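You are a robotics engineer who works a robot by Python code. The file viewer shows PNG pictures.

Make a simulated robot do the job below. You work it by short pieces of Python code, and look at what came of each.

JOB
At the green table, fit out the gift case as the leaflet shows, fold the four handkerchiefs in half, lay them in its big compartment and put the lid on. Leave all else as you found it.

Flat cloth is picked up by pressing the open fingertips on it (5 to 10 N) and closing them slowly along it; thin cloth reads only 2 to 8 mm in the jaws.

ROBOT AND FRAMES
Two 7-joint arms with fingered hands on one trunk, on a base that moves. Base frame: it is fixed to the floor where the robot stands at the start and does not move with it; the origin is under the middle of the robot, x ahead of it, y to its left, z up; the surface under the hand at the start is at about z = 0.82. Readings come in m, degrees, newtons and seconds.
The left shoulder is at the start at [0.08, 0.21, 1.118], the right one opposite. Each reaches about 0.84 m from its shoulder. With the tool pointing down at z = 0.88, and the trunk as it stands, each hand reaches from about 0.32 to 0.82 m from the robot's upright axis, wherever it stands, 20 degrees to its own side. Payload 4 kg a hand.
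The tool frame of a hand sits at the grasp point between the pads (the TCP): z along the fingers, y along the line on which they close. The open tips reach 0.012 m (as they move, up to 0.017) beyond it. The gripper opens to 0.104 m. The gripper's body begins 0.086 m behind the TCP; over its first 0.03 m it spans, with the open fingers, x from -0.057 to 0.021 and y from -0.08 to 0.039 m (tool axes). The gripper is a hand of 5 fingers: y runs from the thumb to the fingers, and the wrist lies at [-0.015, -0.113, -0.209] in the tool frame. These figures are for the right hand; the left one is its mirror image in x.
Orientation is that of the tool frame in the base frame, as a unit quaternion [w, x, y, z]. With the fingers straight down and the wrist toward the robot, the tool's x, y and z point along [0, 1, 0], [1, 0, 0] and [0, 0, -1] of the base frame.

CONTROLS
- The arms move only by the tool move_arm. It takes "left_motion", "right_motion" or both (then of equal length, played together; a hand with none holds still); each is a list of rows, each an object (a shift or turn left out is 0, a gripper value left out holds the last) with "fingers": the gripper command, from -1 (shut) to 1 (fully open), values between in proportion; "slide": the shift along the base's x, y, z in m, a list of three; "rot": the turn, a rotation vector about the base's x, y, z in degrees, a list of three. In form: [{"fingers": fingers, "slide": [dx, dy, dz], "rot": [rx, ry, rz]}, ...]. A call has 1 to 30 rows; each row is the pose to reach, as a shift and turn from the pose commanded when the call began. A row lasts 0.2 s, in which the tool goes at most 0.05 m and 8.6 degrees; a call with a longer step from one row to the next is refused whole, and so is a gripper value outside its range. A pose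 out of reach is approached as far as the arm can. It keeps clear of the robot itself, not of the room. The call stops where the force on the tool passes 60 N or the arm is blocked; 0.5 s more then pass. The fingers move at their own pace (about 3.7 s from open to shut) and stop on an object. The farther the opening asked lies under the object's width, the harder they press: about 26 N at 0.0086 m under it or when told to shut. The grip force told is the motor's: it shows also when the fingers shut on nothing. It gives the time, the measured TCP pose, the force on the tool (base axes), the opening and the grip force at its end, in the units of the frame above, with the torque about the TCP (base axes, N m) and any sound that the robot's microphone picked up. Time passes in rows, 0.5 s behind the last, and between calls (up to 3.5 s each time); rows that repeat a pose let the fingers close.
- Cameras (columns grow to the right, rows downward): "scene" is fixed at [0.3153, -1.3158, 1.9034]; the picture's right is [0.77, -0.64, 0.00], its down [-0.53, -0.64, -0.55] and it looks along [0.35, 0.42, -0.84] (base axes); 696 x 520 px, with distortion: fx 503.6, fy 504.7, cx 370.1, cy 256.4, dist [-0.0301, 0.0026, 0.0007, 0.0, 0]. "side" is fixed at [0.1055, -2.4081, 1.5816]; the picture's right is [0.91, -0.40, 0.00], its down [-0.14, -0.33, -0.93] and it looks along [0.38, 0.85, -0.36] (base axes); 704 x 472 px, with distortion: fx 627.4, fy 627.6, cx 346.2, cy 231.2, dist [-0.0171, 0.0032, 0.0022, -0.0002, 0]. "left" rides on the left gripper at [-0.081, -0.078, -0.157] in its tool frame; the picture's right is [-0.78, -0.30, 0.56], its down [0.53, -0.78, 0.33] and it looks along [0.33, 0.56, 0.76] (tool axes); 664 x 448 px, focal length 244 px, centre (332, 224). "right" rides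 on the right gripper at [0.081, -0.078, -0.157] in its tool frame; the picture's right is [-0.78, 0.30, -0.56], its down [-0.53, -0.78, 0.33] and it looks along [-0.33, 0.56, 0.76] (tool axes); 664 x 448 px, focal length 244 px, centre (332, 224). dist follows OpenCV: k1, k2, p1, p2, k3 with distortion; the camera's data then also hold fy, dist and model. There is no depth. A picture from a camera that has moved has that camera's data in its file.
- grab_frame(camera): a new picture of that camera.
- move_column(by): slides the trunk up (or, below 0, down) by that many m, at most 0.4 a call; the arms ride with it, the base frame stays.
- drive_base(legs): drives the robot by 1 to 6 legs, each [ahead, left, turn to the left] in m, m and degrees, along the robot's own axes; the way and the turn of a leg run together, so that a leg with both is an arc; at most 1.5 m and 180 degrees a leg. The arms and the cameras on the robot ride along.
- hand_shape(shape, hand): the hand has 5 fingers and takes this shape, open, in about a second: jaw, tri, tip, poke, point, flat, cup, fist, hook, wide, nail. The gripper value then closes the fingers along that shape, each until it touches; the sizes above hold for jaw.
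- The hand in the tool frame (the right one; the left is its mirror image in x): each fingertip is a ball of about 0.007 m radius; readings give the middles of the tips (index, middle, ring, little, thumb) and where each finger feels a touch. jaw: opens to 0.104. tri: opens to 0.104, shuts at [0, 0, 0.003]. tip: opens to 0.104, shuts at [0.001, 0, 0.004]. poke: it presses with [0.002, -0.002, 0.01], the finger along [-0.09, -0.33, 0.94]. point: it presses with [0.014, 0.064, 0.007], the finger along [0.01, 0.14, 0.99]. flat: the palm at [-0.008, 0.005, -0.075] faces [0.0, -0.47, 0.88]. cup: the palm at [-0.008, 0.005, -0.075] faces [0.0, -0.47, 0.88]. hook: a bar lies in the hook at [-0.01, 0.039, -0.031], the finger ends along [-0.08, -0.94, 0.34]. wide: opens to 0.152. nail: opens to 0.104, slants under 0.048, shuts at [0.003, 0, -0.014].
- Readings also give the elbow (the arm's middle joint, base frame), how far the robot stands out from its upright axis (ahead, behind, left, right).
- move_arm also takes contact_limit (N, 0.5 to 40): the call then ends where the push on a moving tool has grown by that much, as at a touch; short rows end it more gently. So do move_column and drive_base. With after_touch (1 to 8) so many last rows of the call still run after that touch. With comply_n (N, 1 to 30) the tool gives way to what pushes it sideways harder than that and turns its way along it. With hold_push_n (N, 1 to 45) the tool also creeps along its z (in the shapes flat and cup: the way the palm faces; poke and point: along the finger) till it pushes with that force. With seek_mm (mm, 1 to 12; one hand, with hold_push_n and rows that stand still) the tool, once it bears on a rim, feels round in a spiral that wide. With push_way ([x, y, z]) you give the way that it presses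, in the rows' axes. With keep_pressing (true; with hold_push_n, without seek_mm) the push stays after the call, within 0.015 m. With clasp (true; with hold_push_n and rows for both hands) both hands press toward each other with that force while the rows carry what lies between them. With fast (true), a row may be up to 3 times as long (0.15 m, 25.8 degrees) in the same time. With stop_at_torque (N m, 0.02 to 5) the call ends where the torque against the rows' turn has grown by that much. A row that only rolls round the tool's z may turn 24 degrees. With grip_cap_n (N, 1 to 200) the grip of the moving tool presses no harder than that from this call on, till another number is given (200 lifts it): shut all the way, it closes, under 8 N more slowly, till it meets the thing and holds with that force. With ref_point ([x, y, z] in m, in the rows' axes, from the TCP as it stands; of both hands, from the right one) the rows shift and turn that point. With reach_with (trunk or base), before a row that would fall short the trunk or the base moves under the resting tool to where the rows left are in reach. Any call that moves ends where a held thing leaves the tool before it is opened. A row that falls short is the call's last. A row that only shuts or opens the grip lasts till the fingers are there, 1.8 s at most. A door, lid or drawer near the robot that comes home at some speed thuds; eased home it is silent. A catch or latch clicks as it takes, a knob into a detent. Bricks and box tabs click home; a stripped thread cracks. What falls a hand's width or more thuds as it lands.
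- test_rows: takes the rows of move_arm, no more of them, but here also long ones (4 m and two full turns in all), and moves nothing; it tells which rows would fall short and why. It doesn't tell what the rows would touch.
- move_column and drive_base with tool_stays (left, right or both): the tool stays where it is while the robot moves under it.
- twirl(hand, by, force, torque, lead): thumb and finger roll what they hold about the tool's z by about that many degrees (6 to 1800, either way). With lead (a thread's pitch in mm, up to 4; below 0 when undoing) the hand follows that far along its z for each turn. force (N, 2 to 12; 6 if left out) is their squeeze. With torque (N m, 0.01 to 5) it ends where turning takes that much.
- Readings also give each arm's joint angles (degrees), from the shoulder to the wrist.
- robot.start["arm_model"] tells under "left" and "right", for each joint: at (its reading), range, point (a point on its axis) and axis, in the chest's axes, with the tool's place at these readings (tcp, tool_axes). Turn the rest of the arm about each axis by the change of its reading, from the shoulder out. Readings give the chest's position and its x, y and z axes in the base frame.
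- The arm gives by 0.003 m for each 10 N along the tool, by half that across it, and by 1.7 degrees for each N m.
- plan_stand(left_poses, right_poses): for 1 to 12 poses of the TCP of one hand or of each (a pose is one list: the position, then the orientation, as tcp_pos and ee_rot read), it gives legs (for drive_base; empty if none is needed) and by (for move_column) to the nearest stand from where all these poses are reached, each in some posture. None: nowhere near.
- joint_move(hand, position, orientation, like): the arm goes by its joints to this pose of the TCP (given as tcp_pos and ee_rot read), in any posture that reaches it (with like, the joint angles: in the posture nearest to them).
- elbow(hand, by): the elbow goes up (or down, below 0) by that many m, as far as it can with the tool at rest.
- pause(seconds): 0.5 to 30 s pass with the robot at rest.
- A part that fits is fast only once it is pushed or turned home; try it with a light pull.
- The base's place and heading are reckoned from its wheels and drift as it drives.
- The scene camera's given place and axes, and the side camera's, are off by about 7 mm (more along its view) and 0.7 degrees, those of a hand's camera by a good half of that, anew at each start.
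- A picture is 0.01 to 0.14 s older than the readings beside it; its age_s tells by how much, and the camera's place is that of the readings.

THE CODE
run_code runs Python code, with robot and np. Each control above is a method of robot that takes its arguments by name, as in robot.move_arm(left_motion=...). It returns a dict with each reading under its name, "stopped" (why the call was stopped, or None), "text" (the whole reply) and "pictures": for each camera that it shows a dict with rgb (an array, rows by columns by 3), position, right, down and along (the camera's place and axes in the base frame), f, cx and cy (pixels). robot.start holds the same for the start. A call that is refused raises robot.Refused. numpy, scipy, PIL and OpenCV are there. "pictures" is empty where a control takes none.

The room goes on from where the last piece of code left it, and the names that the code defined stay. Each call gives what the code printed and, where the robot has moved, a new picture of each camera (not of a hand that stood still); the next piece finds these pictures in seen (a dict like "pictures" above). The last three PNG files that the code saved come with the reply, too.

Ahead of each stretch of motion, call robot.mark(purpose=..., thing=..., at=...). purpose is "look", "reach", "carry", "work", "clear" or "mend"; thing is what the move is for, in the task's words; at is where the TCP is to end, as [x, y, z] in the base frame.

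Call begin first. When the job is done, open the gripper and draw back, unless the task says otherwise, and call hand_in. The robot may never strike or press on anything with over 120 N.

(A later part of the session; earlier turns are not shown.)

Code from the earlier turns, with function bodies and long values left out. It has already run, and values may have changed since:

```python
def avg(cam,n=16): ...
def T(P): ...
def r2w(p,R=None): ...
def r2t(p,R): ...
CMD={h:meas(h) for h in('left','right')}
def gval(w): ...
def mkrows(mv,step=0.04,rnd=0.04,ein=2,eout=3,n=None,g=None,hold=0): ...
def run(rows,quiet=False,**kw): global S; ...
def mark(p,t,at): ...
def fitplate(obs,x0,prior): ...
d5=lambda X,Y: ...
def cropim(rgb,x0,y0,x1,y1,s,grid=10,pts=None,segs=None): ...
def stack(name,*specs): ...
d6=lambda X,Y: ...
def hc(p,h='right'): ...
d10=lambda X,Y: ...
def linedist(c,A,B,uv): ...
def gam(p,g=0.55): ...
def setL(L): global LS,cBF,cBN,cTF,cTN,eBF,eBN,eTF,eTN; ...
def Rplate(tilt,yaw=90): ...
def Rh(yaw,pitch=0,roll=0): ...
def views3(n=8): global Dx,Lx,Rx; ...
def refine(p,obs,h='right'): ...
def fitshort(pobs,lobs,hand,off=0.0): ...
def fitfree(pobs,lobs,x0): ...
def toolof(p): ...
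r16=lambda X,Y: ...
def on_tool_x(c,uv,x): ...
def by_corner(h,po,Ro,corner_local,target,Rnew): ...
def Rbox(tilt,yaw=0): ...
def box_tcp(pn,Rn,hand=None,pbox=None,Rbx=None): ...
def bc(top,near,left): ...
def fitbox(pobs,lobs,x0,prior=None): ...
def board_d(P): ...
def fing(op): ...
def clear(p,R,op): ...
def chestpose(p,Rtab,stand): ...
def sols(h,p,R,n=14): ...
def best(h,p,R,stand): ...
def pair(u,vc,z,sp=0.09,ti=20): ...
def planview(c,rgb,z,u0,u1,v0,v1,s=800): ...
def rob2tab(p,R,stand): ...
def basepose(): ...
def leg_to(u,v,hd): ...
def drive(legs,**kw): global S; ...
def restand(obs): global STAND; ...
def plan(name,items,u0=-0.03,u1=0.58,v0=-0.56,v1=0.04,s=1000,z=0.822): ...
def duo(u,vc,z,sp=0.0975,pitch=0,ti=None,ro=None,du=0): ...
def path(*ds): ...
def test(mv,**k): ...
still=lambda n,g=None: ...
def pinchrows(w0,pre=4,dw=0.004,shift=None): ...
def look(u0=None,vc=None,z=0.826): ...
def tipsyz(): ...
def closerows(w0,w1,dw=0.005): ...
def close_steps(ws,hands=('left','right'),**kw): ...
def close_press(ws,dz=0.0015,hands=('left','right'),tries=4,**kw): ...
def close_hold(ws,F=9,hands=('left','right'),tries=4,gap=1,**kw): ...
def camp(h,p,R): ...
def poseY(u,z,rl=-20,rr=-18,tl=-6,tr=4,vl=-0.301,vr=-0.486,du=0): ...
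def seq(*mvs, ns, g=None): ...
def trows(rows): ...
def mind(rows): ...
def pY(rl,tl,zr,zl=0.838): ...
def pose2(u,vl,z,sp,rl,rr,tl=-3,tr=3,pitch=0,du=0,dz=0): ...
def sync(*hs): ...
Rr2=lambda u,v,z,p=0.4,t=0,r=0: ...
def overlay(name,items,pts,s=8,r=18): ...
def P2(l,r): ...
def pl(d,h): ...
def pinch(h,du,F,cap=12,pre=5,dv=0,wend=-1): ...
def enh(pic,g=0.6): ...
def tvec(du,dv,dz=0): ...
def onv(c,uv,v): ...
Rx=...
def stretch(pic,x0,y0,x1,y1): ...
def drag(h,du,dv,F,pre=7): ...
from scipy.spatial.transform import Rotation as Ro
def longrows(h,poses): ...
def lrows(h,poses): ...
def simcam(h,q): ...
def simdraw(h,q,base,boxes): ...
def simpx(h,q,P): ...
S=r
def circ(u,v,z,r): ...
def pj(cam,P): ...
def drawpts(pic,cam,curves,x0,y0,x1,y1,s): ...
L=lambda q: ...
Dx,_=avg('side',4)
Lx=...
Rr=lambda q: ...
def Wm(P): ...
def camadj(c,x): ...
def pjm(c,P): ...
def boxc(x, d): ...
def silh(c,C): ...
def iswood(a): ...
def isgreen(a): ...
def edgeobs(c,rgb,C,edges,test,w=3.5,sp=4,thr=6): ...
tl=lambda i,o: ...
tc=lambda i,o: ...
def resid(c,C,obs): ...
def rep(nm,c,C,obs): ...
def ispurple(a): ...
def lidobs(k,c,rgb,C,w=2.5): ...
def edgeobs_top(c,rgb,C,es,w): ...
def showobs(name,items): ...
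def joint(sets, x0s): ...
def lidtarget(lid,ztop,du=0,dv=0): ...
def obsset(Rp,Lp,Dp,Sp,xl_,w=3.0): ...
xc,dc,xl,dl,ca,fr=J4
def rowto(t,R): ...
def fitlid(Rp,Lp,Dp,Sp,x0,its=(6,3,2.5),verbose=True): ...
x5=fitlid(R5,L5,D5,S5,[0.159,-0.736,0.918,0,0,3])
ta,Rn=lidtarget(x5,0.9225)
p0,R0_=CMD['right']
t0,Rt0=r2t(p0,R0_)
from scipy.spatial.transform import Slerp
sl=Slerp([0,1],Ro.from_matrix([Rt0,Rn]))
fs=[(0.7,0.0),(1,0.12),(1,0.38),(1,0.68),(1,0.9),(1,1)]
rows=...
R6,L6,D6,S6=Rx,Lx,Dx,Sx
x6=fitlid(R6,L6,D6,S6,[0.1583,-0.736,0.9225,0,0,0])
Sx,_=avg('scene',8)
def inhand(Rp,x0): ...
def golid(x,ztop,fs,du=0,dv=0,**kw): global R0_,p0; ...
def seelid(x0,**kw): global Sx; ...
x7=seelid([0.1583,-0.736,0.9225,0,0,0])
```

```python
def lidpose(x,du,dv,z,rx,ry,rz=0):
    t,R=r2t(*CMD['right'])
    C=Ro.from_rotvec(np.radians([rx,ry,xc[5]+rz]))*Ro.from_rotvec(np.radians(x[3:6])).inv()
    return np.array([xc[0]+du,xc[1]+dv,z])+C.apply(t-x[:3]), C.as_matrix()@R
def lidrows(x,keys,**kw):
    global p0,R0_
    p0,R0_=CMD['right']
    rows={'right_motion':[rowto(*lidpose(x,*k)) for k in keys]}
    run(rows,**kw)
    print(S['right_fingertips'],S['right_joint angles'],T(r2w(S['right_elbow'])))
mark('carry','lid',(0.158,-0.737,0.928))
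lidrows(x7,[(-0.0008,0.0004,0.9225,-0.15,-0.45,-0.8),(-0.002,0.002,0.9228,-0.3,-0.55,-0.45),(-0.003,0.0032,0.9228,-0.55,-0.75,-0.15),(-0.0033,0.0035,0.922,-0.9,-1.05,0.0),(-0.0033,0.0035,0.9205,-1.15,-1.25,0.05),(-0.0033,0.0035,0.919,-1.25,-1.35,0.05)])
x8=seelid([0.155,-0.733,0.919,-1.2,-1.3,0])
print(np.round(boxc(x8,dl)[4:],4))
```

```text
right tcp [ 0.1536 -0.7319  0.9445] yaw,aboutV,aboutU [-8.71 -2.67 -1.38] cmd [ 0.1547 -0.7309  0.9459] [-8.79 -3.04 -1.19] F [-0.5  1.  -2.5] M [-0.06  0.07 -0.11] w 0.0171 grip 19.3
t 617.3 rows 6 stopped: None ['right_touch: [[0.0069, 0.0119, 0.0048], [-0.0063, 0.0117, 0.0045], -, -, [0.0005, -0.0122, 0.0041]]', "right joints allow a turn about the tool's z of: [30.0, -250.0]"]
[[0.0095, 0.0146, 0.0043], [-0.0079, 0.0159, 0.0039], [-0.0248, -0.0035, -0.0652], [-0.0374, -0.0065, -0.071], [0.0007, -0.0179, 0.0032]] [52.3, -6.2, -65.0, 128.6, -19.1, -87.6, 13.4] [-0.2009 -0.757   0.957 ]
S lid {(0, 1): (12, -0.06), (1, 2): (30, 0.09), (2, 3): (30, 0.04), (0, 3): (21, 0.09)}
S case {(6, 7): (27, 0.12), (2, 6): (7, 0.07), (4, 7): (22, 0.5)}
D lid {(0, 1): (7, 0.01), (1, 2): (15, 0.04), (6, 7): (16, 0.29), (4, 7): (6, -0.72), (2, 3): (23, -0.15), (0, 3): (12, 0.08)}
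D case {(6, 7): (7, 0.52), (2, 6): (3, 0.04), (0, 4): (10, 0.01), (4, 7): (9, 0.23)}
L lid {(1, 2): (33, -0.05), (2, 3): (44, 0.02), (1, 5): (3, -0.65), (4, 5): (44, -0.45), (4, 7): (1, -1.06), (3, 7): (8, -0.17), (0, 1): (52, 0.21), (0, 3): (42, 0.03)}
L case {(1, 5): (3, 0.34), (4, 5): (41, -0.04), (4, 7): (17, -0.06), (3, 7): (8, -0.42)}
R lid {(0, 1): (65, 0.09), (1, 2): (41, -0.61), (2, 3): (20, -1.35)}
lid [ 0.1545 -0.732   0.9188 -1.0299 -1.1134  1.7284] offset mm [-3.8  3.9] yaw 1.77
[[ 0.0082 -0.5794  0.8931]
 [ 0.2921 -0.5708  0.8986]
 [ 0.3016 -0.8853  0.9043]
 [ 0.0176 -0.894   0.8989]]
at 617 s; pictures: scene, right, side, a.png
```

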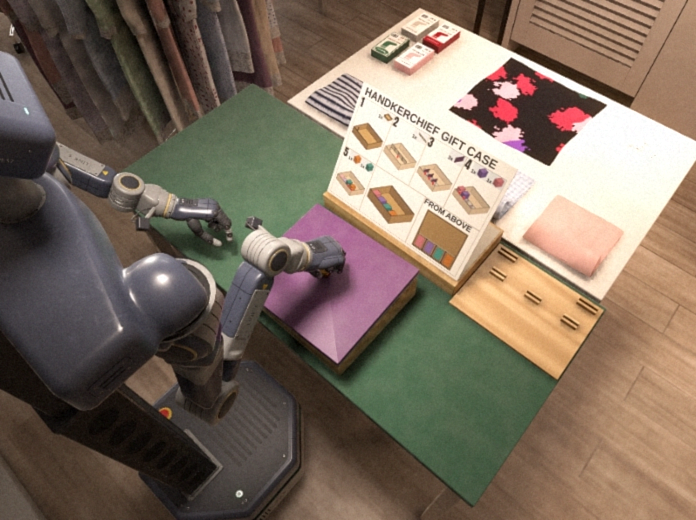

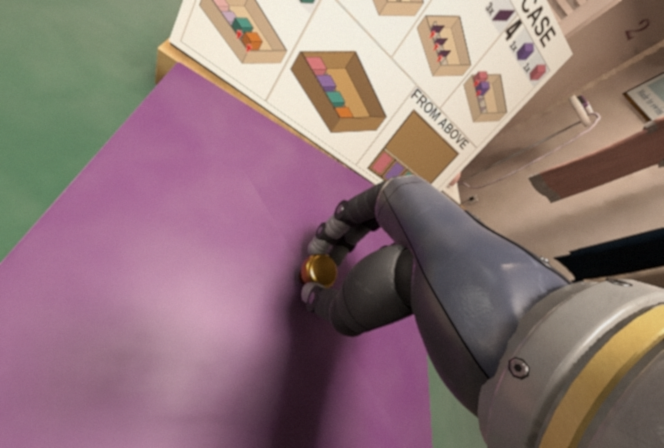

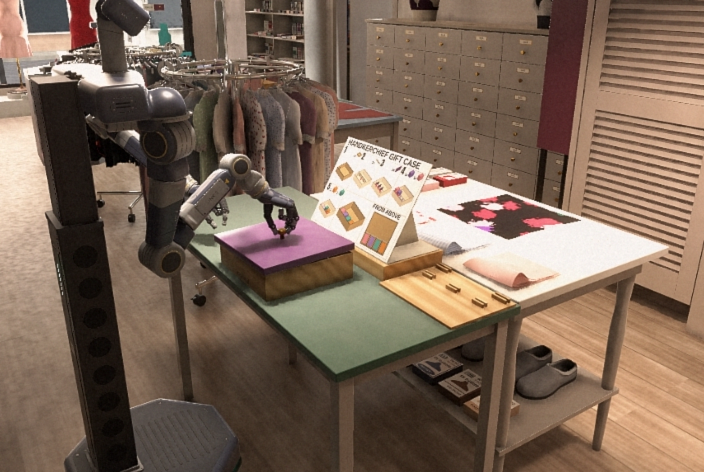

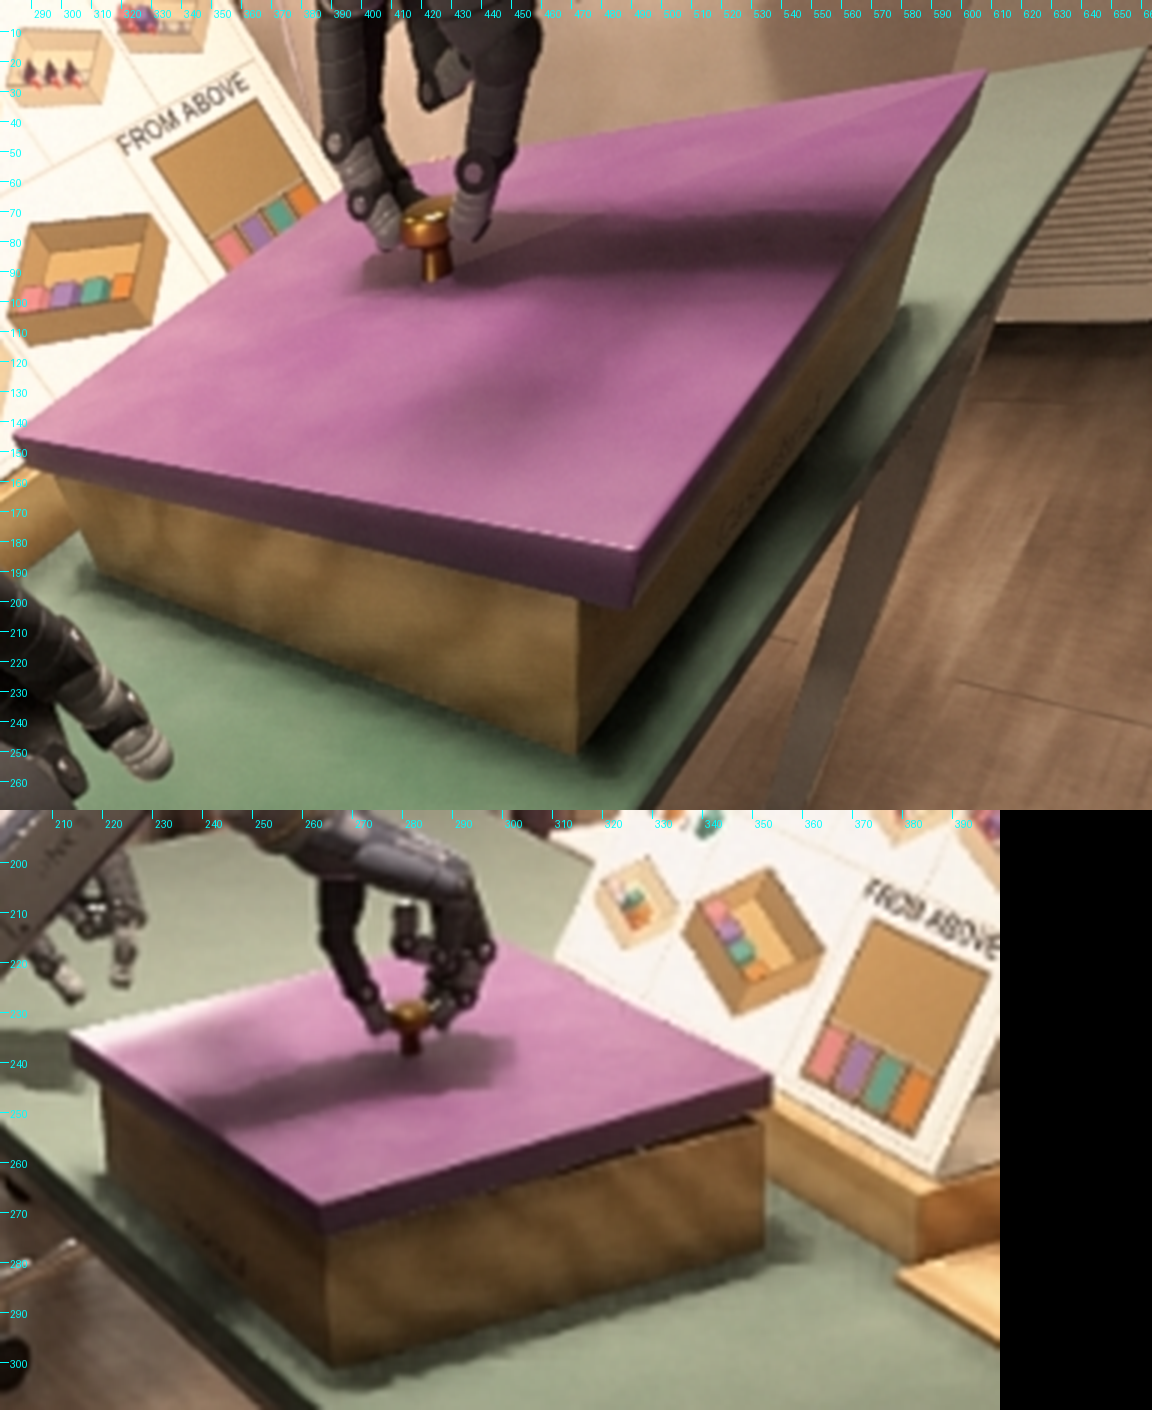

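```python
mark('carry','lid',(0.158,-0.737,0.928))
lidrows(x8,[(-0.0028,0.0028,0.9188,-1.1,-1.2,1.4),(-0.0015,0.0015,0.9188,-1.15,-1.25,1.0),(0.0,0.0,0.9187,-1.15,-1.25,0.7),(0.001,-0.001,0.9185,-1.15,-1.25,0.6),(0.0013,-0.0013,0.9178,-1.15,-1.25,0.6),(0.0013,-0.0013,0.9165,-1.1,-1.2,0.6),(0.001,-0.001,0.9145,-1.0,-1.1,0.6),(0.0007,-0.0007,0.912,-0.85,-0.95,0.6)],contact_limit=12)
x9=seelid([0.1585,-0.7365,0.9135,-0.8,-0.9,0])
print(np.round(boxc(x9,dl)[4:],4))
```

```text
right tcp [ 0.1584 -0.7372  0.9386] yaw,aboutV,aboutU [-10.17  -3.1   -1.42] cmd [ 0.1594 -0.7356  0.9391] [-9.96 -2.85 -1.03] F [-0.8  1.7 -1.9] M [-0.17 -0.24 -0.04] w 0.0173 grip 19.9
t 619.2 rows 8 stopped: None ['right_touch: [[0.0068, 0.0128, 0.0052], [-0.0057, 0.0124, 0.0051], -, -, [0.001, -0.0127, 0.0044]]', "right joints allow a turn about the tool's z of: [40.0, -250.0]"]
[[0.0095, 0.0146, 0.0043], [-0.0079, 0.0159, 0.0039], [-0.0248, -0.0035, -0.0652], [-0.0374, -0.0065, -0.071], [0.001, -0.0174, 0.0014]] [52.6, -7.1, -63.8, 127.4, -19.7, -85.5, 13.6] [-0.2033 -0.7526  0.958 ]
S lid {(0, 1): (12, 0.18), (1, 2): (30, -0.16), (2, 3): (30, -0.06), (0, 3): (20, 0.15)}
S case {(6, 7): (27, 0.15), (2, 6): (4, 0.12), (4, 7): (22, -0.62)}
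D lid {(0, 1): (9, 0.1), (1, 2): (14, 0.24), (6, 7): (22, -0.09), (4, 7): (10, -0.8), (2, 3): (23, 0.06), (0, 3): (13, 0.19)}
D case {(6, 7): (5, 0.63), (2, 6): (2, 0.05), (0, 4): (11, -0.0), (4, 7): (12, 0.03)}
L lid {(1, 2): (32, -0.16), (2, 3): (43, 0.05), (1, 5): (3, -0.56), (4, 5): (44, -0.39), (4, 7): (1, -1.13), (3, 7): (7, -0.35), (0, 1): (48, 0.25), (0, 3): (43, 0.02)}
L case {(1, 5): (3, 0.34), (4, 5): (41, 0.08), (4, 7): (34, -0.39), (3, 7): (9, -0.37)}
R lid {(0, 1): (64, -0.03), (1, 2): (1, 1.48), (2, 3): (21, -0.65)}
lid [ 0.1594 -0.7372  0.9127 -0.1904 -1.5948 -0.0358] offset mm [ 1.1 -1.3] yaw 0.0
[[ 0.0181 -0.5798  0.8881]
 [ 0.3021 -0.58    0.8961]
 [ 0.3019 -0.8947  0.8971]
 [ 0.0179 -0.8946  0.8892]]
at 619 s; pictures: scene, right, side, a.png
```

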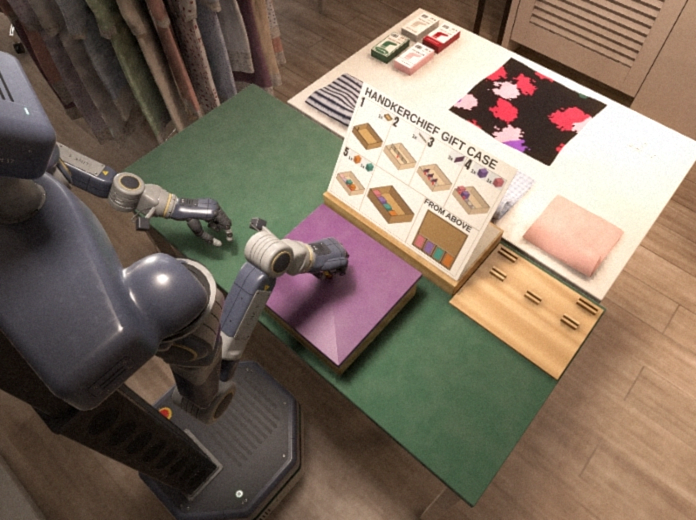

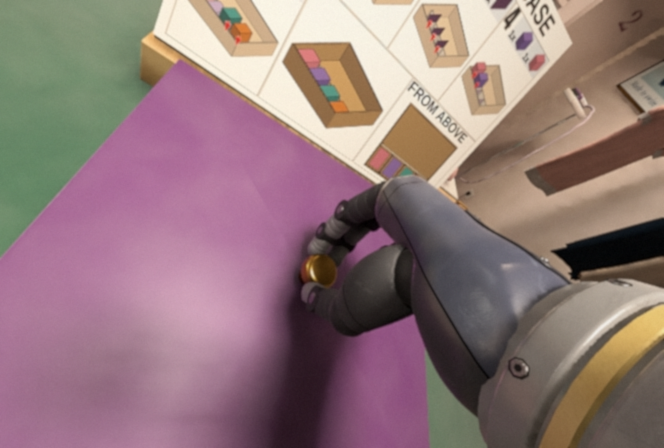

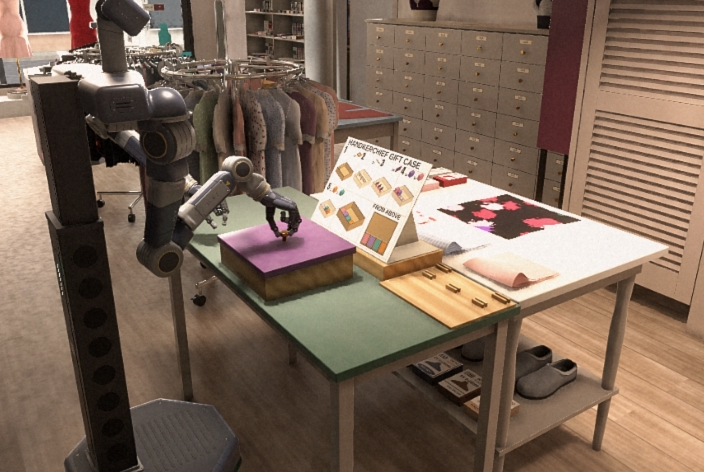

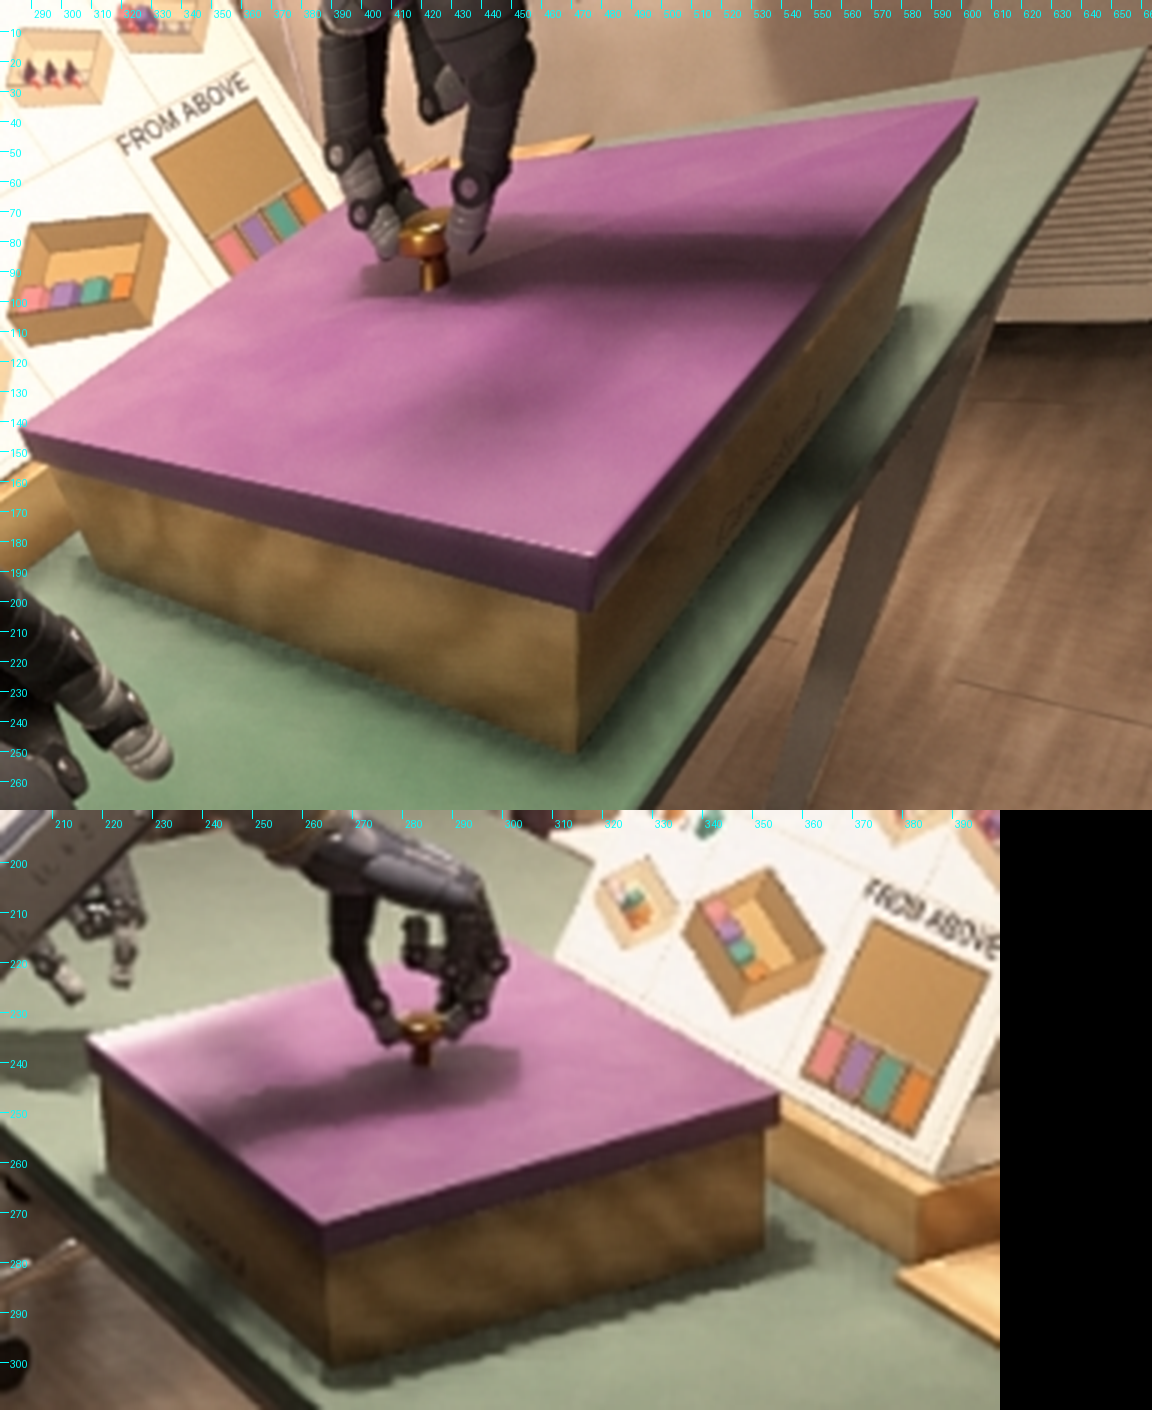

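```python
mark('carry','lid',(0.158,-0.737,0.927))
keys=[(0.001,-0.001,0.911,0.0,-1.25,0),(0.0008,-0.0008,0.9088,0.25,-0.85,0.05),(0.0005,-0.0005,0.9065,0.5,-0.45,0.1),(0.0002,-0.0002,0.9043,0.7,-0.15,0.1),(0,0,0.9023,0.75,-0.05,0.1),(0,0,0.9005,0.75,0,0.1),(0,0,0.8988,0.75,0,0.1),(0,0,0.8972,0.75,0,0.1)]
lidrows(x9,keys,contact_limit=12)
print([l for l in S['text'].split('\n') if 'sound' in l.lower() or 'click' in l.lower() or 'heard' in l.lower()])
x10=seelid([0.1585,-0.7365,0.903,0,0,0])
print(np.round(boxc(x10,dl)[4:],4))
```

```text
right tcp [ 0.1584 -0.7364  0.9276] yaw,aboutV,aboutU [-9.96 -1.38 -0.39] cmd [ 0.159  -0.7347  0.9237] [-9.87 -1.12 -0.38] F [-0.5 -0.8  7.5] M [ 0.09 -0.01  0.02] w 0.0177 grip 20.1
t 621.0 rows 8 stopped: None ['right_touch: [[0.0073, 0.0119, 0.0055], [-0.0064, 0.0116, 0.0047], -, -, [0.0014, -0.0119, 0.0026]]', "right joints allow a turn about the tool's z of: [40.0, -250.0]"]
[[0.0095, 0.0146, 0.0043], [-0.0086, 0.0147, 0.0039], [-0.0248, -0.0035, -0.0652], [-0.0374, -0.0065, -0.071], [0.001, -0.0174, 0.0014]] [53.2, -7.3, -62.6, 125.7, -17.5, -84.8, 12.9] [-0.2039 -0.7505  0.958 ]
[]
S lid {(0, 1): (11, 0.15), (1, 2): (29, -0.06), (2, 3): (30, -0.11), (0, 3): (21, 0.21)}
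S case {(6, 7): (27, 0.16), (2, 6): (2, 0.2), (4, 7): (19, 0.33)}
D lid {(0, 1): (10, -0.04), (1, 2): (14, 0.51), (6, 7): (22, -0.1), (2, 6): (1, -0.47), (4, 7): (11, -0.33), (2, 3): (23, 0.02), (0, 3): (13, 0.19)}
D case {(6, 7): (5, 0.48), (2, 6): (4, 0.06), (0, 4): (9, -0.0), (4, 7): (13, 0.04)}
L lid {(1, 2): (32, -0.2), (2, 3): (42, 0.07), (1, 5): (3, -0.46), (4, 5): (41, -0.4), (4, 7): (1, -0.03), (3, 7): (6, -0.22), (0, 1): (47, 0.21), (0, 3): (44, 0.03)}
L case {(1, 5): (3, 0.17), (4, 5): (39, -0.08), (4, 7): (30, -0.28), (3, 7): (6, -0.21)}
R lid {(0, 1): (64, -0.02), (1, 2): (56, 0.17), (2, 3): (21, -1.06)}
lid [ 0.1586 -0.7364  0.9026  0.1319  0.0764 -0.459 ] offset mm [ 0.3 -0.4] yaw -0.42
[[ 0.0178 -0.5778  0.8831]
 [ 0.3019 -0.5801  0.8827]
 [ 0.2994 -0.8948  0.882 ]
 [ 0.0152 -0.8926  0.8824]]
at 621 s; pictures: scene, right, side, a.png
```

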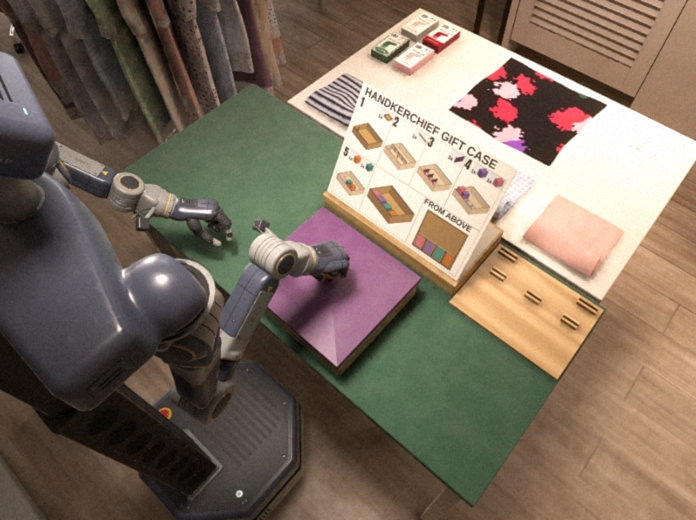

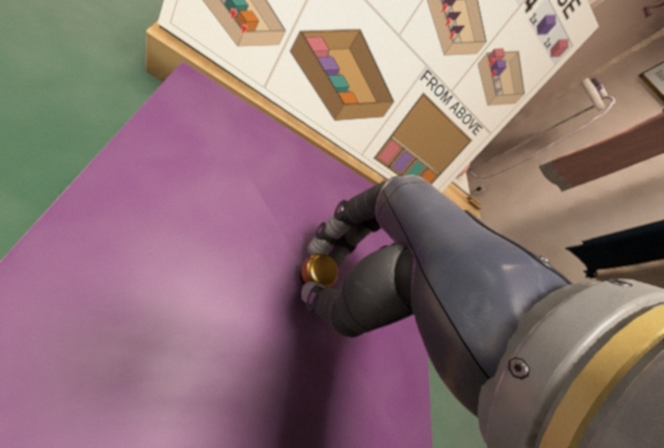

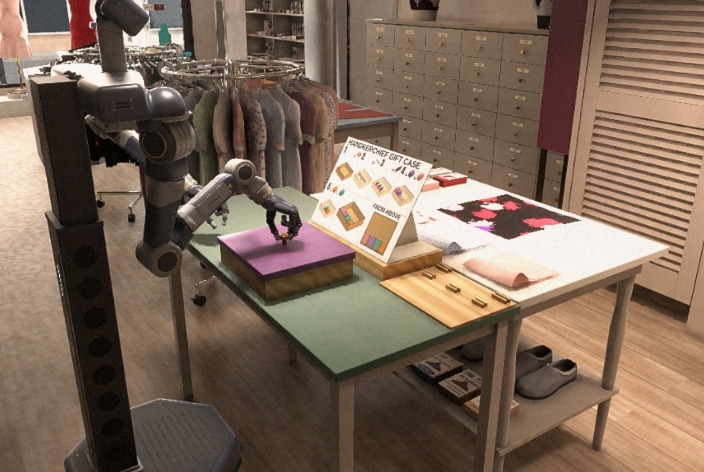

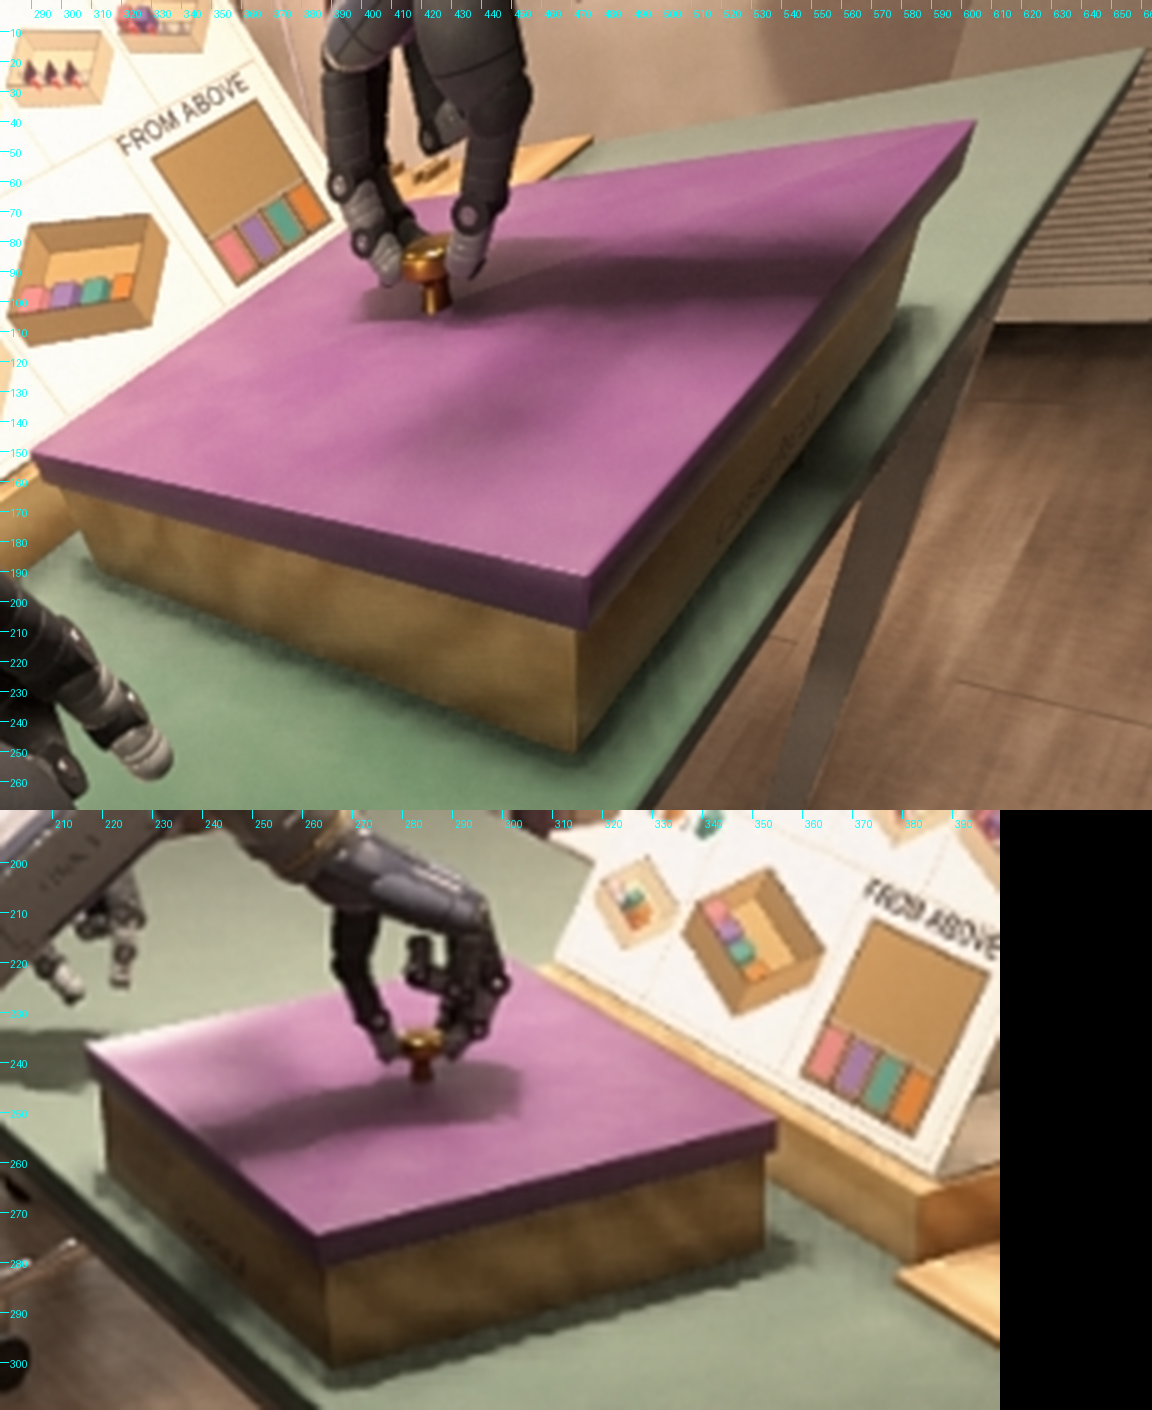

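```python
mark('work','lid',(0.1585,-0.7364,0.927))
def snd(): return [l for l in S['text'].split('\n') if any(w in l.lower() for w in ('sound','click','heard','thud'))]
run({'right_motion':[{'slide':[0,0,-z]} for z in (0.002,0.004,0.0055,0.0055)]},contact_limit=20)
print(snd(),S['right_fingertips'])
zc=CMD['right'][0][2]; zm=S['right_tcp_pos'][2]; print(zc,zm)
views3(); Sx,_=avg('scene',8)
x11=fitlid(Rx,Lx,Dx,Sx,x10,its=(2.5,),verbose=False)
```

```text
right tcp [ 0.1583 -0.7358  0.9266] yaw,aboutV,aboutU [-9.96 -1.79 -0.31] cmd [ 0.159  -0.7347  0.9182] [-9.87 -1.12 -0.38] F [ 1.1  0.5 20.1] M [0.04 0.24 0.17] w 0.0191 grip 20.6
t 622.2 rows 4 stopped: None ['right_touch: [[0.0076, 0.0121, 0.0037], [-0.0075, 0.0124, 0.0035], -, -, [0.0004, -0.0127, 0.0028]]', "right joints allow a turn about the tool's z of: [40.0, -250.0]"]
[] [[0.0088, 0.0146, 0.0046], [-0.0094, 0.0151, 0.0038], [-0.0248, -0.0035, -0.0652], [-0.0374, -0.0065, -0.071], [-0.0005, -0.0175, 0.0016]]
0.9181552716328433 0.9266
lid [ 0.1587 -0.7363  0.9025  0.1601  0.1228 -0.4593] offset mm [ 0.4 -0.3] yaw -0.42
at 622 s; pictures: scene, side
```

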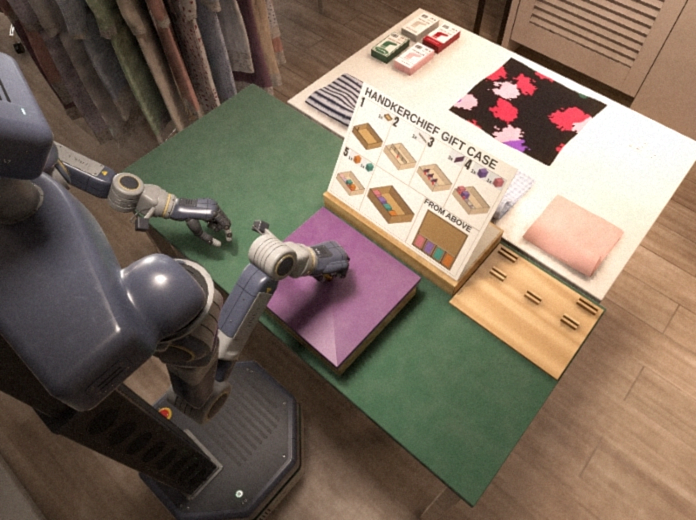

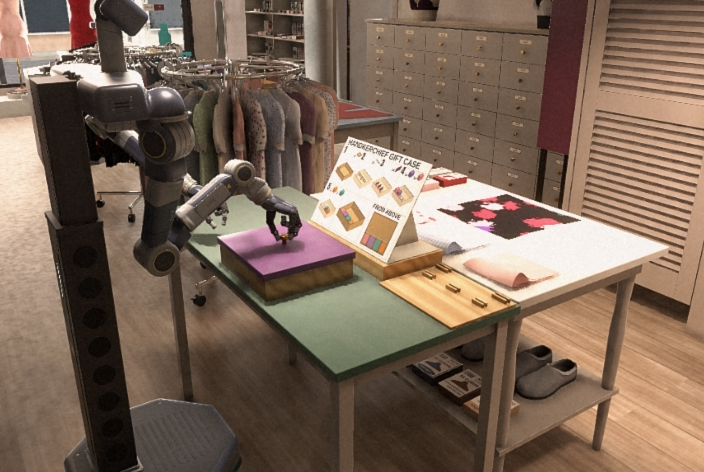

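```python
mark('work','lid',(0.1585,-0.7364,0.931))
run({'right_motion':[{'slide':[0,0,z]} for z in (0.005,0.0095,0.012,0.0135,0.0135,0.0135)]})
print(snd(),[(k,v) for k,v in S.items() if 'mean' in k])
views3(); Sx,_=avg('scene',8)
x12=fitlid(Rx,Lx,Dx,Sx,x11,its=(4,2.5),verbose=False)
```

```text
right tcp [ 0.1581 -0.7366  0.9307] yaw,aboutV,aboutU [-9.96 -0.9  -0.4 ] cmd [ 0.159  -0.7347  0.9317] [-9.87 -1.12 -0.38] F [ 0.9  0.1 -4.3] M [-0.06 -0.02  0.01] w 0.0189 grip 20.5
t 623.5 rows 6 stopped: None ['right_touch: [[0.0075, 0.0114, 0.0051], [-0.0081, 0.0112, 0.0041], -, -, [0.0002, -0.0133, 0.0033]]', "right joints allow a turn about the tool's z of: [40.0, -250.0]"]
[] [('left_mean force', [-1.17, -0.13, -1.68]), ('right_mean force', [0.93, -0.03, -3.67])]
lid [ 0.1581 -0.7373  0.9052 -0.077   0.9242 -0.0304] offset mm [-0.2 -1.4] yaw 0.01
at 624 s; pictures: scene, right, side
```

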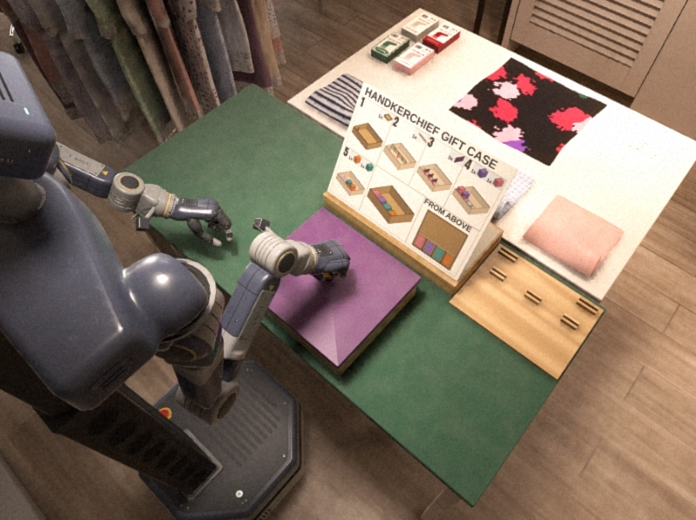

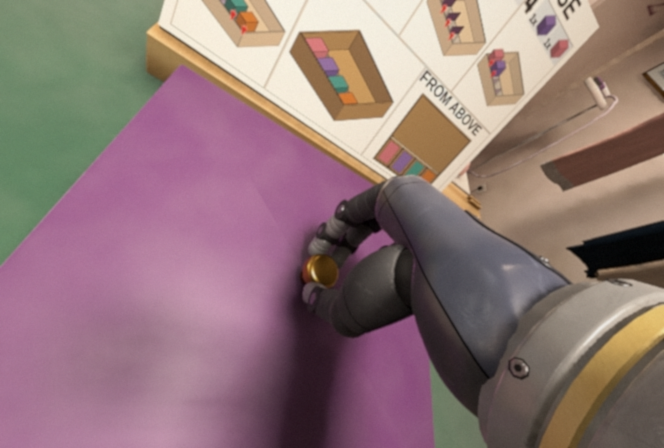

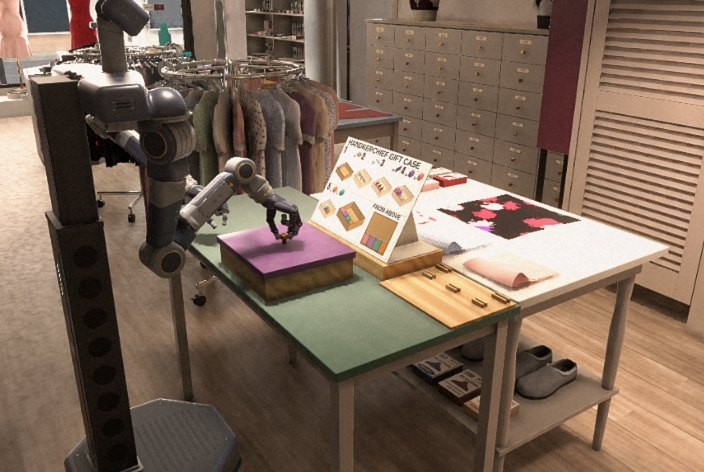

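```python
mark('work','lid',(0.1585,-0.736,0.926))
d=tvec(0.0002,0.0007,0)
rows={'right_motion':[{'slide':[float(d[0]),float(d[1]),-z]} for z in (0.002,0.005,0.009,0.013,0.0165,0.019,0.019)]}
run(rows)
print(snd(),S['right_fingertips'])
views3(); Sx,_=avg('scene',8)
x13=fitlid(Rx,Lx,Dx,Sx,x11,its=(3,2.5),verbose=False)
```

```text
right tcp [ 0.1581 -0.7357  0.9259] yaw,aboutV,aboutU [-9.96 -2.27 -0.3 ] cmd [ 0.1592 -0.734   0.9127] [-9.87 -1.12 -0.38] F [-0.9 -1.3 29.2] M [0.31 0.07 0.21] w 0.0196 grip 20.4
t 625.1 rows 7 stopped: None ['right_touch: [[0.0069, 0.0121, 0.0042], [-0.0082, 0.0128, 0.0039], -, -, [-0.0004, -0.0125, 0.0029]]', "right joints allow a turn about the tool's z of: [40.0, -250.0]"]
[] [[0.0091, 0.0157, 0.0035], [-0.0094, 0.0151, 0.0038], [-0.0248, -0.0035, -0.0652], [-0.0374, -0.0065, -0.071], [0.0007, -0.0169, 0.0023]]
lid [ 0.1585 -0.7364  0.9026  0.1346  0.1013 -0.3604] offset mm [ 0.2 -0.4] yaw -0.32
at 625 s; pictures: scene, right, side
```

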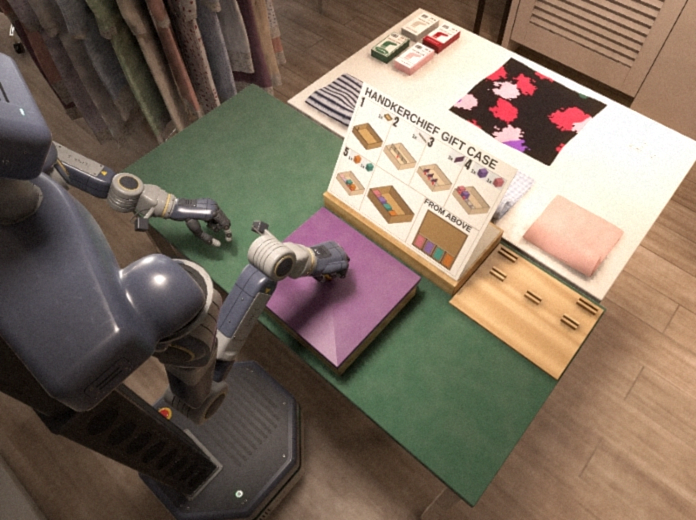

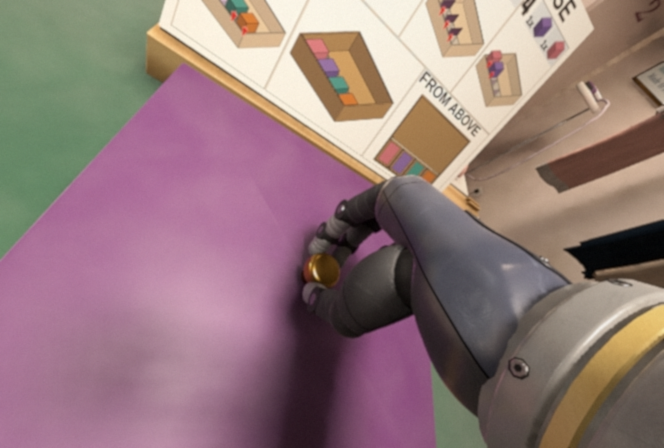

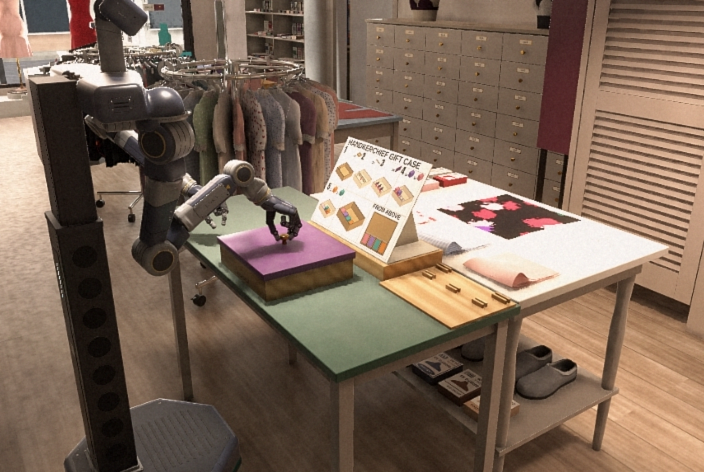

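```python
tR,RR=r2t(*CMD['right'])
FR=(0.12,-0.96,1.02,-20,-5,0); FL=(0.075,-0.41,0.99,-20,-12,-10)
print(robot.test_rows(right_motion=lrows('right',[(0.159,-0.734,0.98,-10,-1,0),FR]),left_motion=lrows('left',[(0.075,-0.45,0.94,-26,-16,-16),FL]))['text'].split('\n')[0])
mark('clear','lid',FR[:3])
run({'right_motion':[{'slide':[0,0,0.006]},{'slide':[0,0,0.0115]},{'slide':[0,0,0.0135]},{'slide':[0,0,0.0135],'fingers':gval(0.052)}]})
print(S['right_gripper_width'],S.get('right_touch'))
if S['right_gripper_width']>0.036:
    mv={'right':[Rr((0.159,-0.736,0.985,-10,-1,0)),Rr(FR)],'left':[L(FL)]}
    rows=mkrows(mv,step=0.035,rnd=0.03,ein=3,eout=3,g={'left':1.0,'right':1.0})
    print([tuple(map(float,np.round(r2t(CMD['right'][0]+np.array(r_['slide']),RR)[0],3))) for r_ in rows['right_motion']])
    if trows(rows):
        run(rows)
        views3(); Sx,_=avg('scene',8)
        xF=fitlid(Rx,Lx,Dx,Sx,x13,its=(3,2.5))
        stack('a.png',(Dx,180,130,560,390,3),(Sx,200,60,640,510,2))
```

```text
every row is in reach
right tcp [ 0.1583 -0.7356  0.925 ] yaw,aboutV,aboutU [-9.96 -1.06 -0.39] cmd [ 0.1592 -0.734   0.9262] [-9.87 -1.12 -0.38] F [-0.6 -0.4  1.6] M [0.07 0.05 0.08] w 0.0526 grip 0.0
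t 627.4 rows 4 stopped: None ["right joints allow a turn about the tool's z of: [40.0, -250.0]"]
0.0526 None
[(0.159, -0.734, 0.934), (0.159, -0.735, 0.949), (0.158, -0.739, 0.972), (0.154, -0.763, 0.989), (0.149, -0.793, 0.994), (0.144, -0.824, 0.999), (0.138, -0.854, 1.003), (0.133, -0.884, 1.008), (0.128, -0.915, 1.013), (0.124, -0.937, 1.016), (0.121, -0.952, 1.019), (0.12, -0.96, 1.02)]
['every row is in reach']
left tcp [ 0.0731 -0.4101  0.9879] yaw,aboutV,aboutU [-20.17 -11.8   -9.98] cmd [ 0.075 -0.41   0.99 ] [-20. -12. -10.] F [-1.1 -0.  -0.8] M [-0.2  -0.18  0.04] w 0.0953 grip 0.1
right tcp [ 0.1191 -0.9616  1.0189] yaw,aboutV,aboutU [-19.78  -4.67  -0.29] cmd [ 0.12 -0.96  1.02] [-20.  -5.   0.] F [-0.5 -0.1  0.2] M [ 0.03  0.21 -0.11] w 0.0976 grip 0.0
t 631.0 rows 12 stopped: None ["left joints allow a turn about the tool's z of: [0.0, 0.0]", "right joints allow a turn about the tool's z of: [50.0, -220.0]"]
S lid {(0, 1): (27, -0.19), (1, 2): (29, 0.08), (2, 3): (15, 0.11), (0, 3): (21, 0.13)}
S case {(6, 7): (10, 0.23), (2, 6): (2, 0.26), (0, 4): (1, 0.17), (4, 7): (17, 0.19)}
D lid {(0, 1): (12, -0.46), (1, 2): (12, 0.54), (6, 7): (22, 0.1), (2, 6): (1, -0.07), (4, 7): (11, -0.4), (2, 3): (23, 0.25), (0, 3): (13, 0.16)}
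D case {(6, 7): (9, 0.5), (2, 6): (5, 0.05), (0, 4): (10, 0.01), (4, 7): (14, 0.03)}
L lid {(1, 2): (42, -0.15), (2, 3): (41, 0.04), (1, 5): (3, -0.66), (4, 5): (45, -0.54), (4, 7): (27, -2.02), (0, 1): (48, 0.18), (0, 3): (39, 0.34)}
L case {(1, 5): (7, -0.36), (4, 5): (39, -0.47), (4, 7): (43, 0.77)}
R lid {(1, 2): (59, 0.14), (2, 3): (71, -0.64), (0, 3): (13, 0.61)}
lid [ 0.1578 -0.7363  0.9034  0.2249  0.0651 -0.4876] offset mm [-0.5 -0.3] yaw -0.45
at 644 s; pictures: scene, right, left, side, a.png
```

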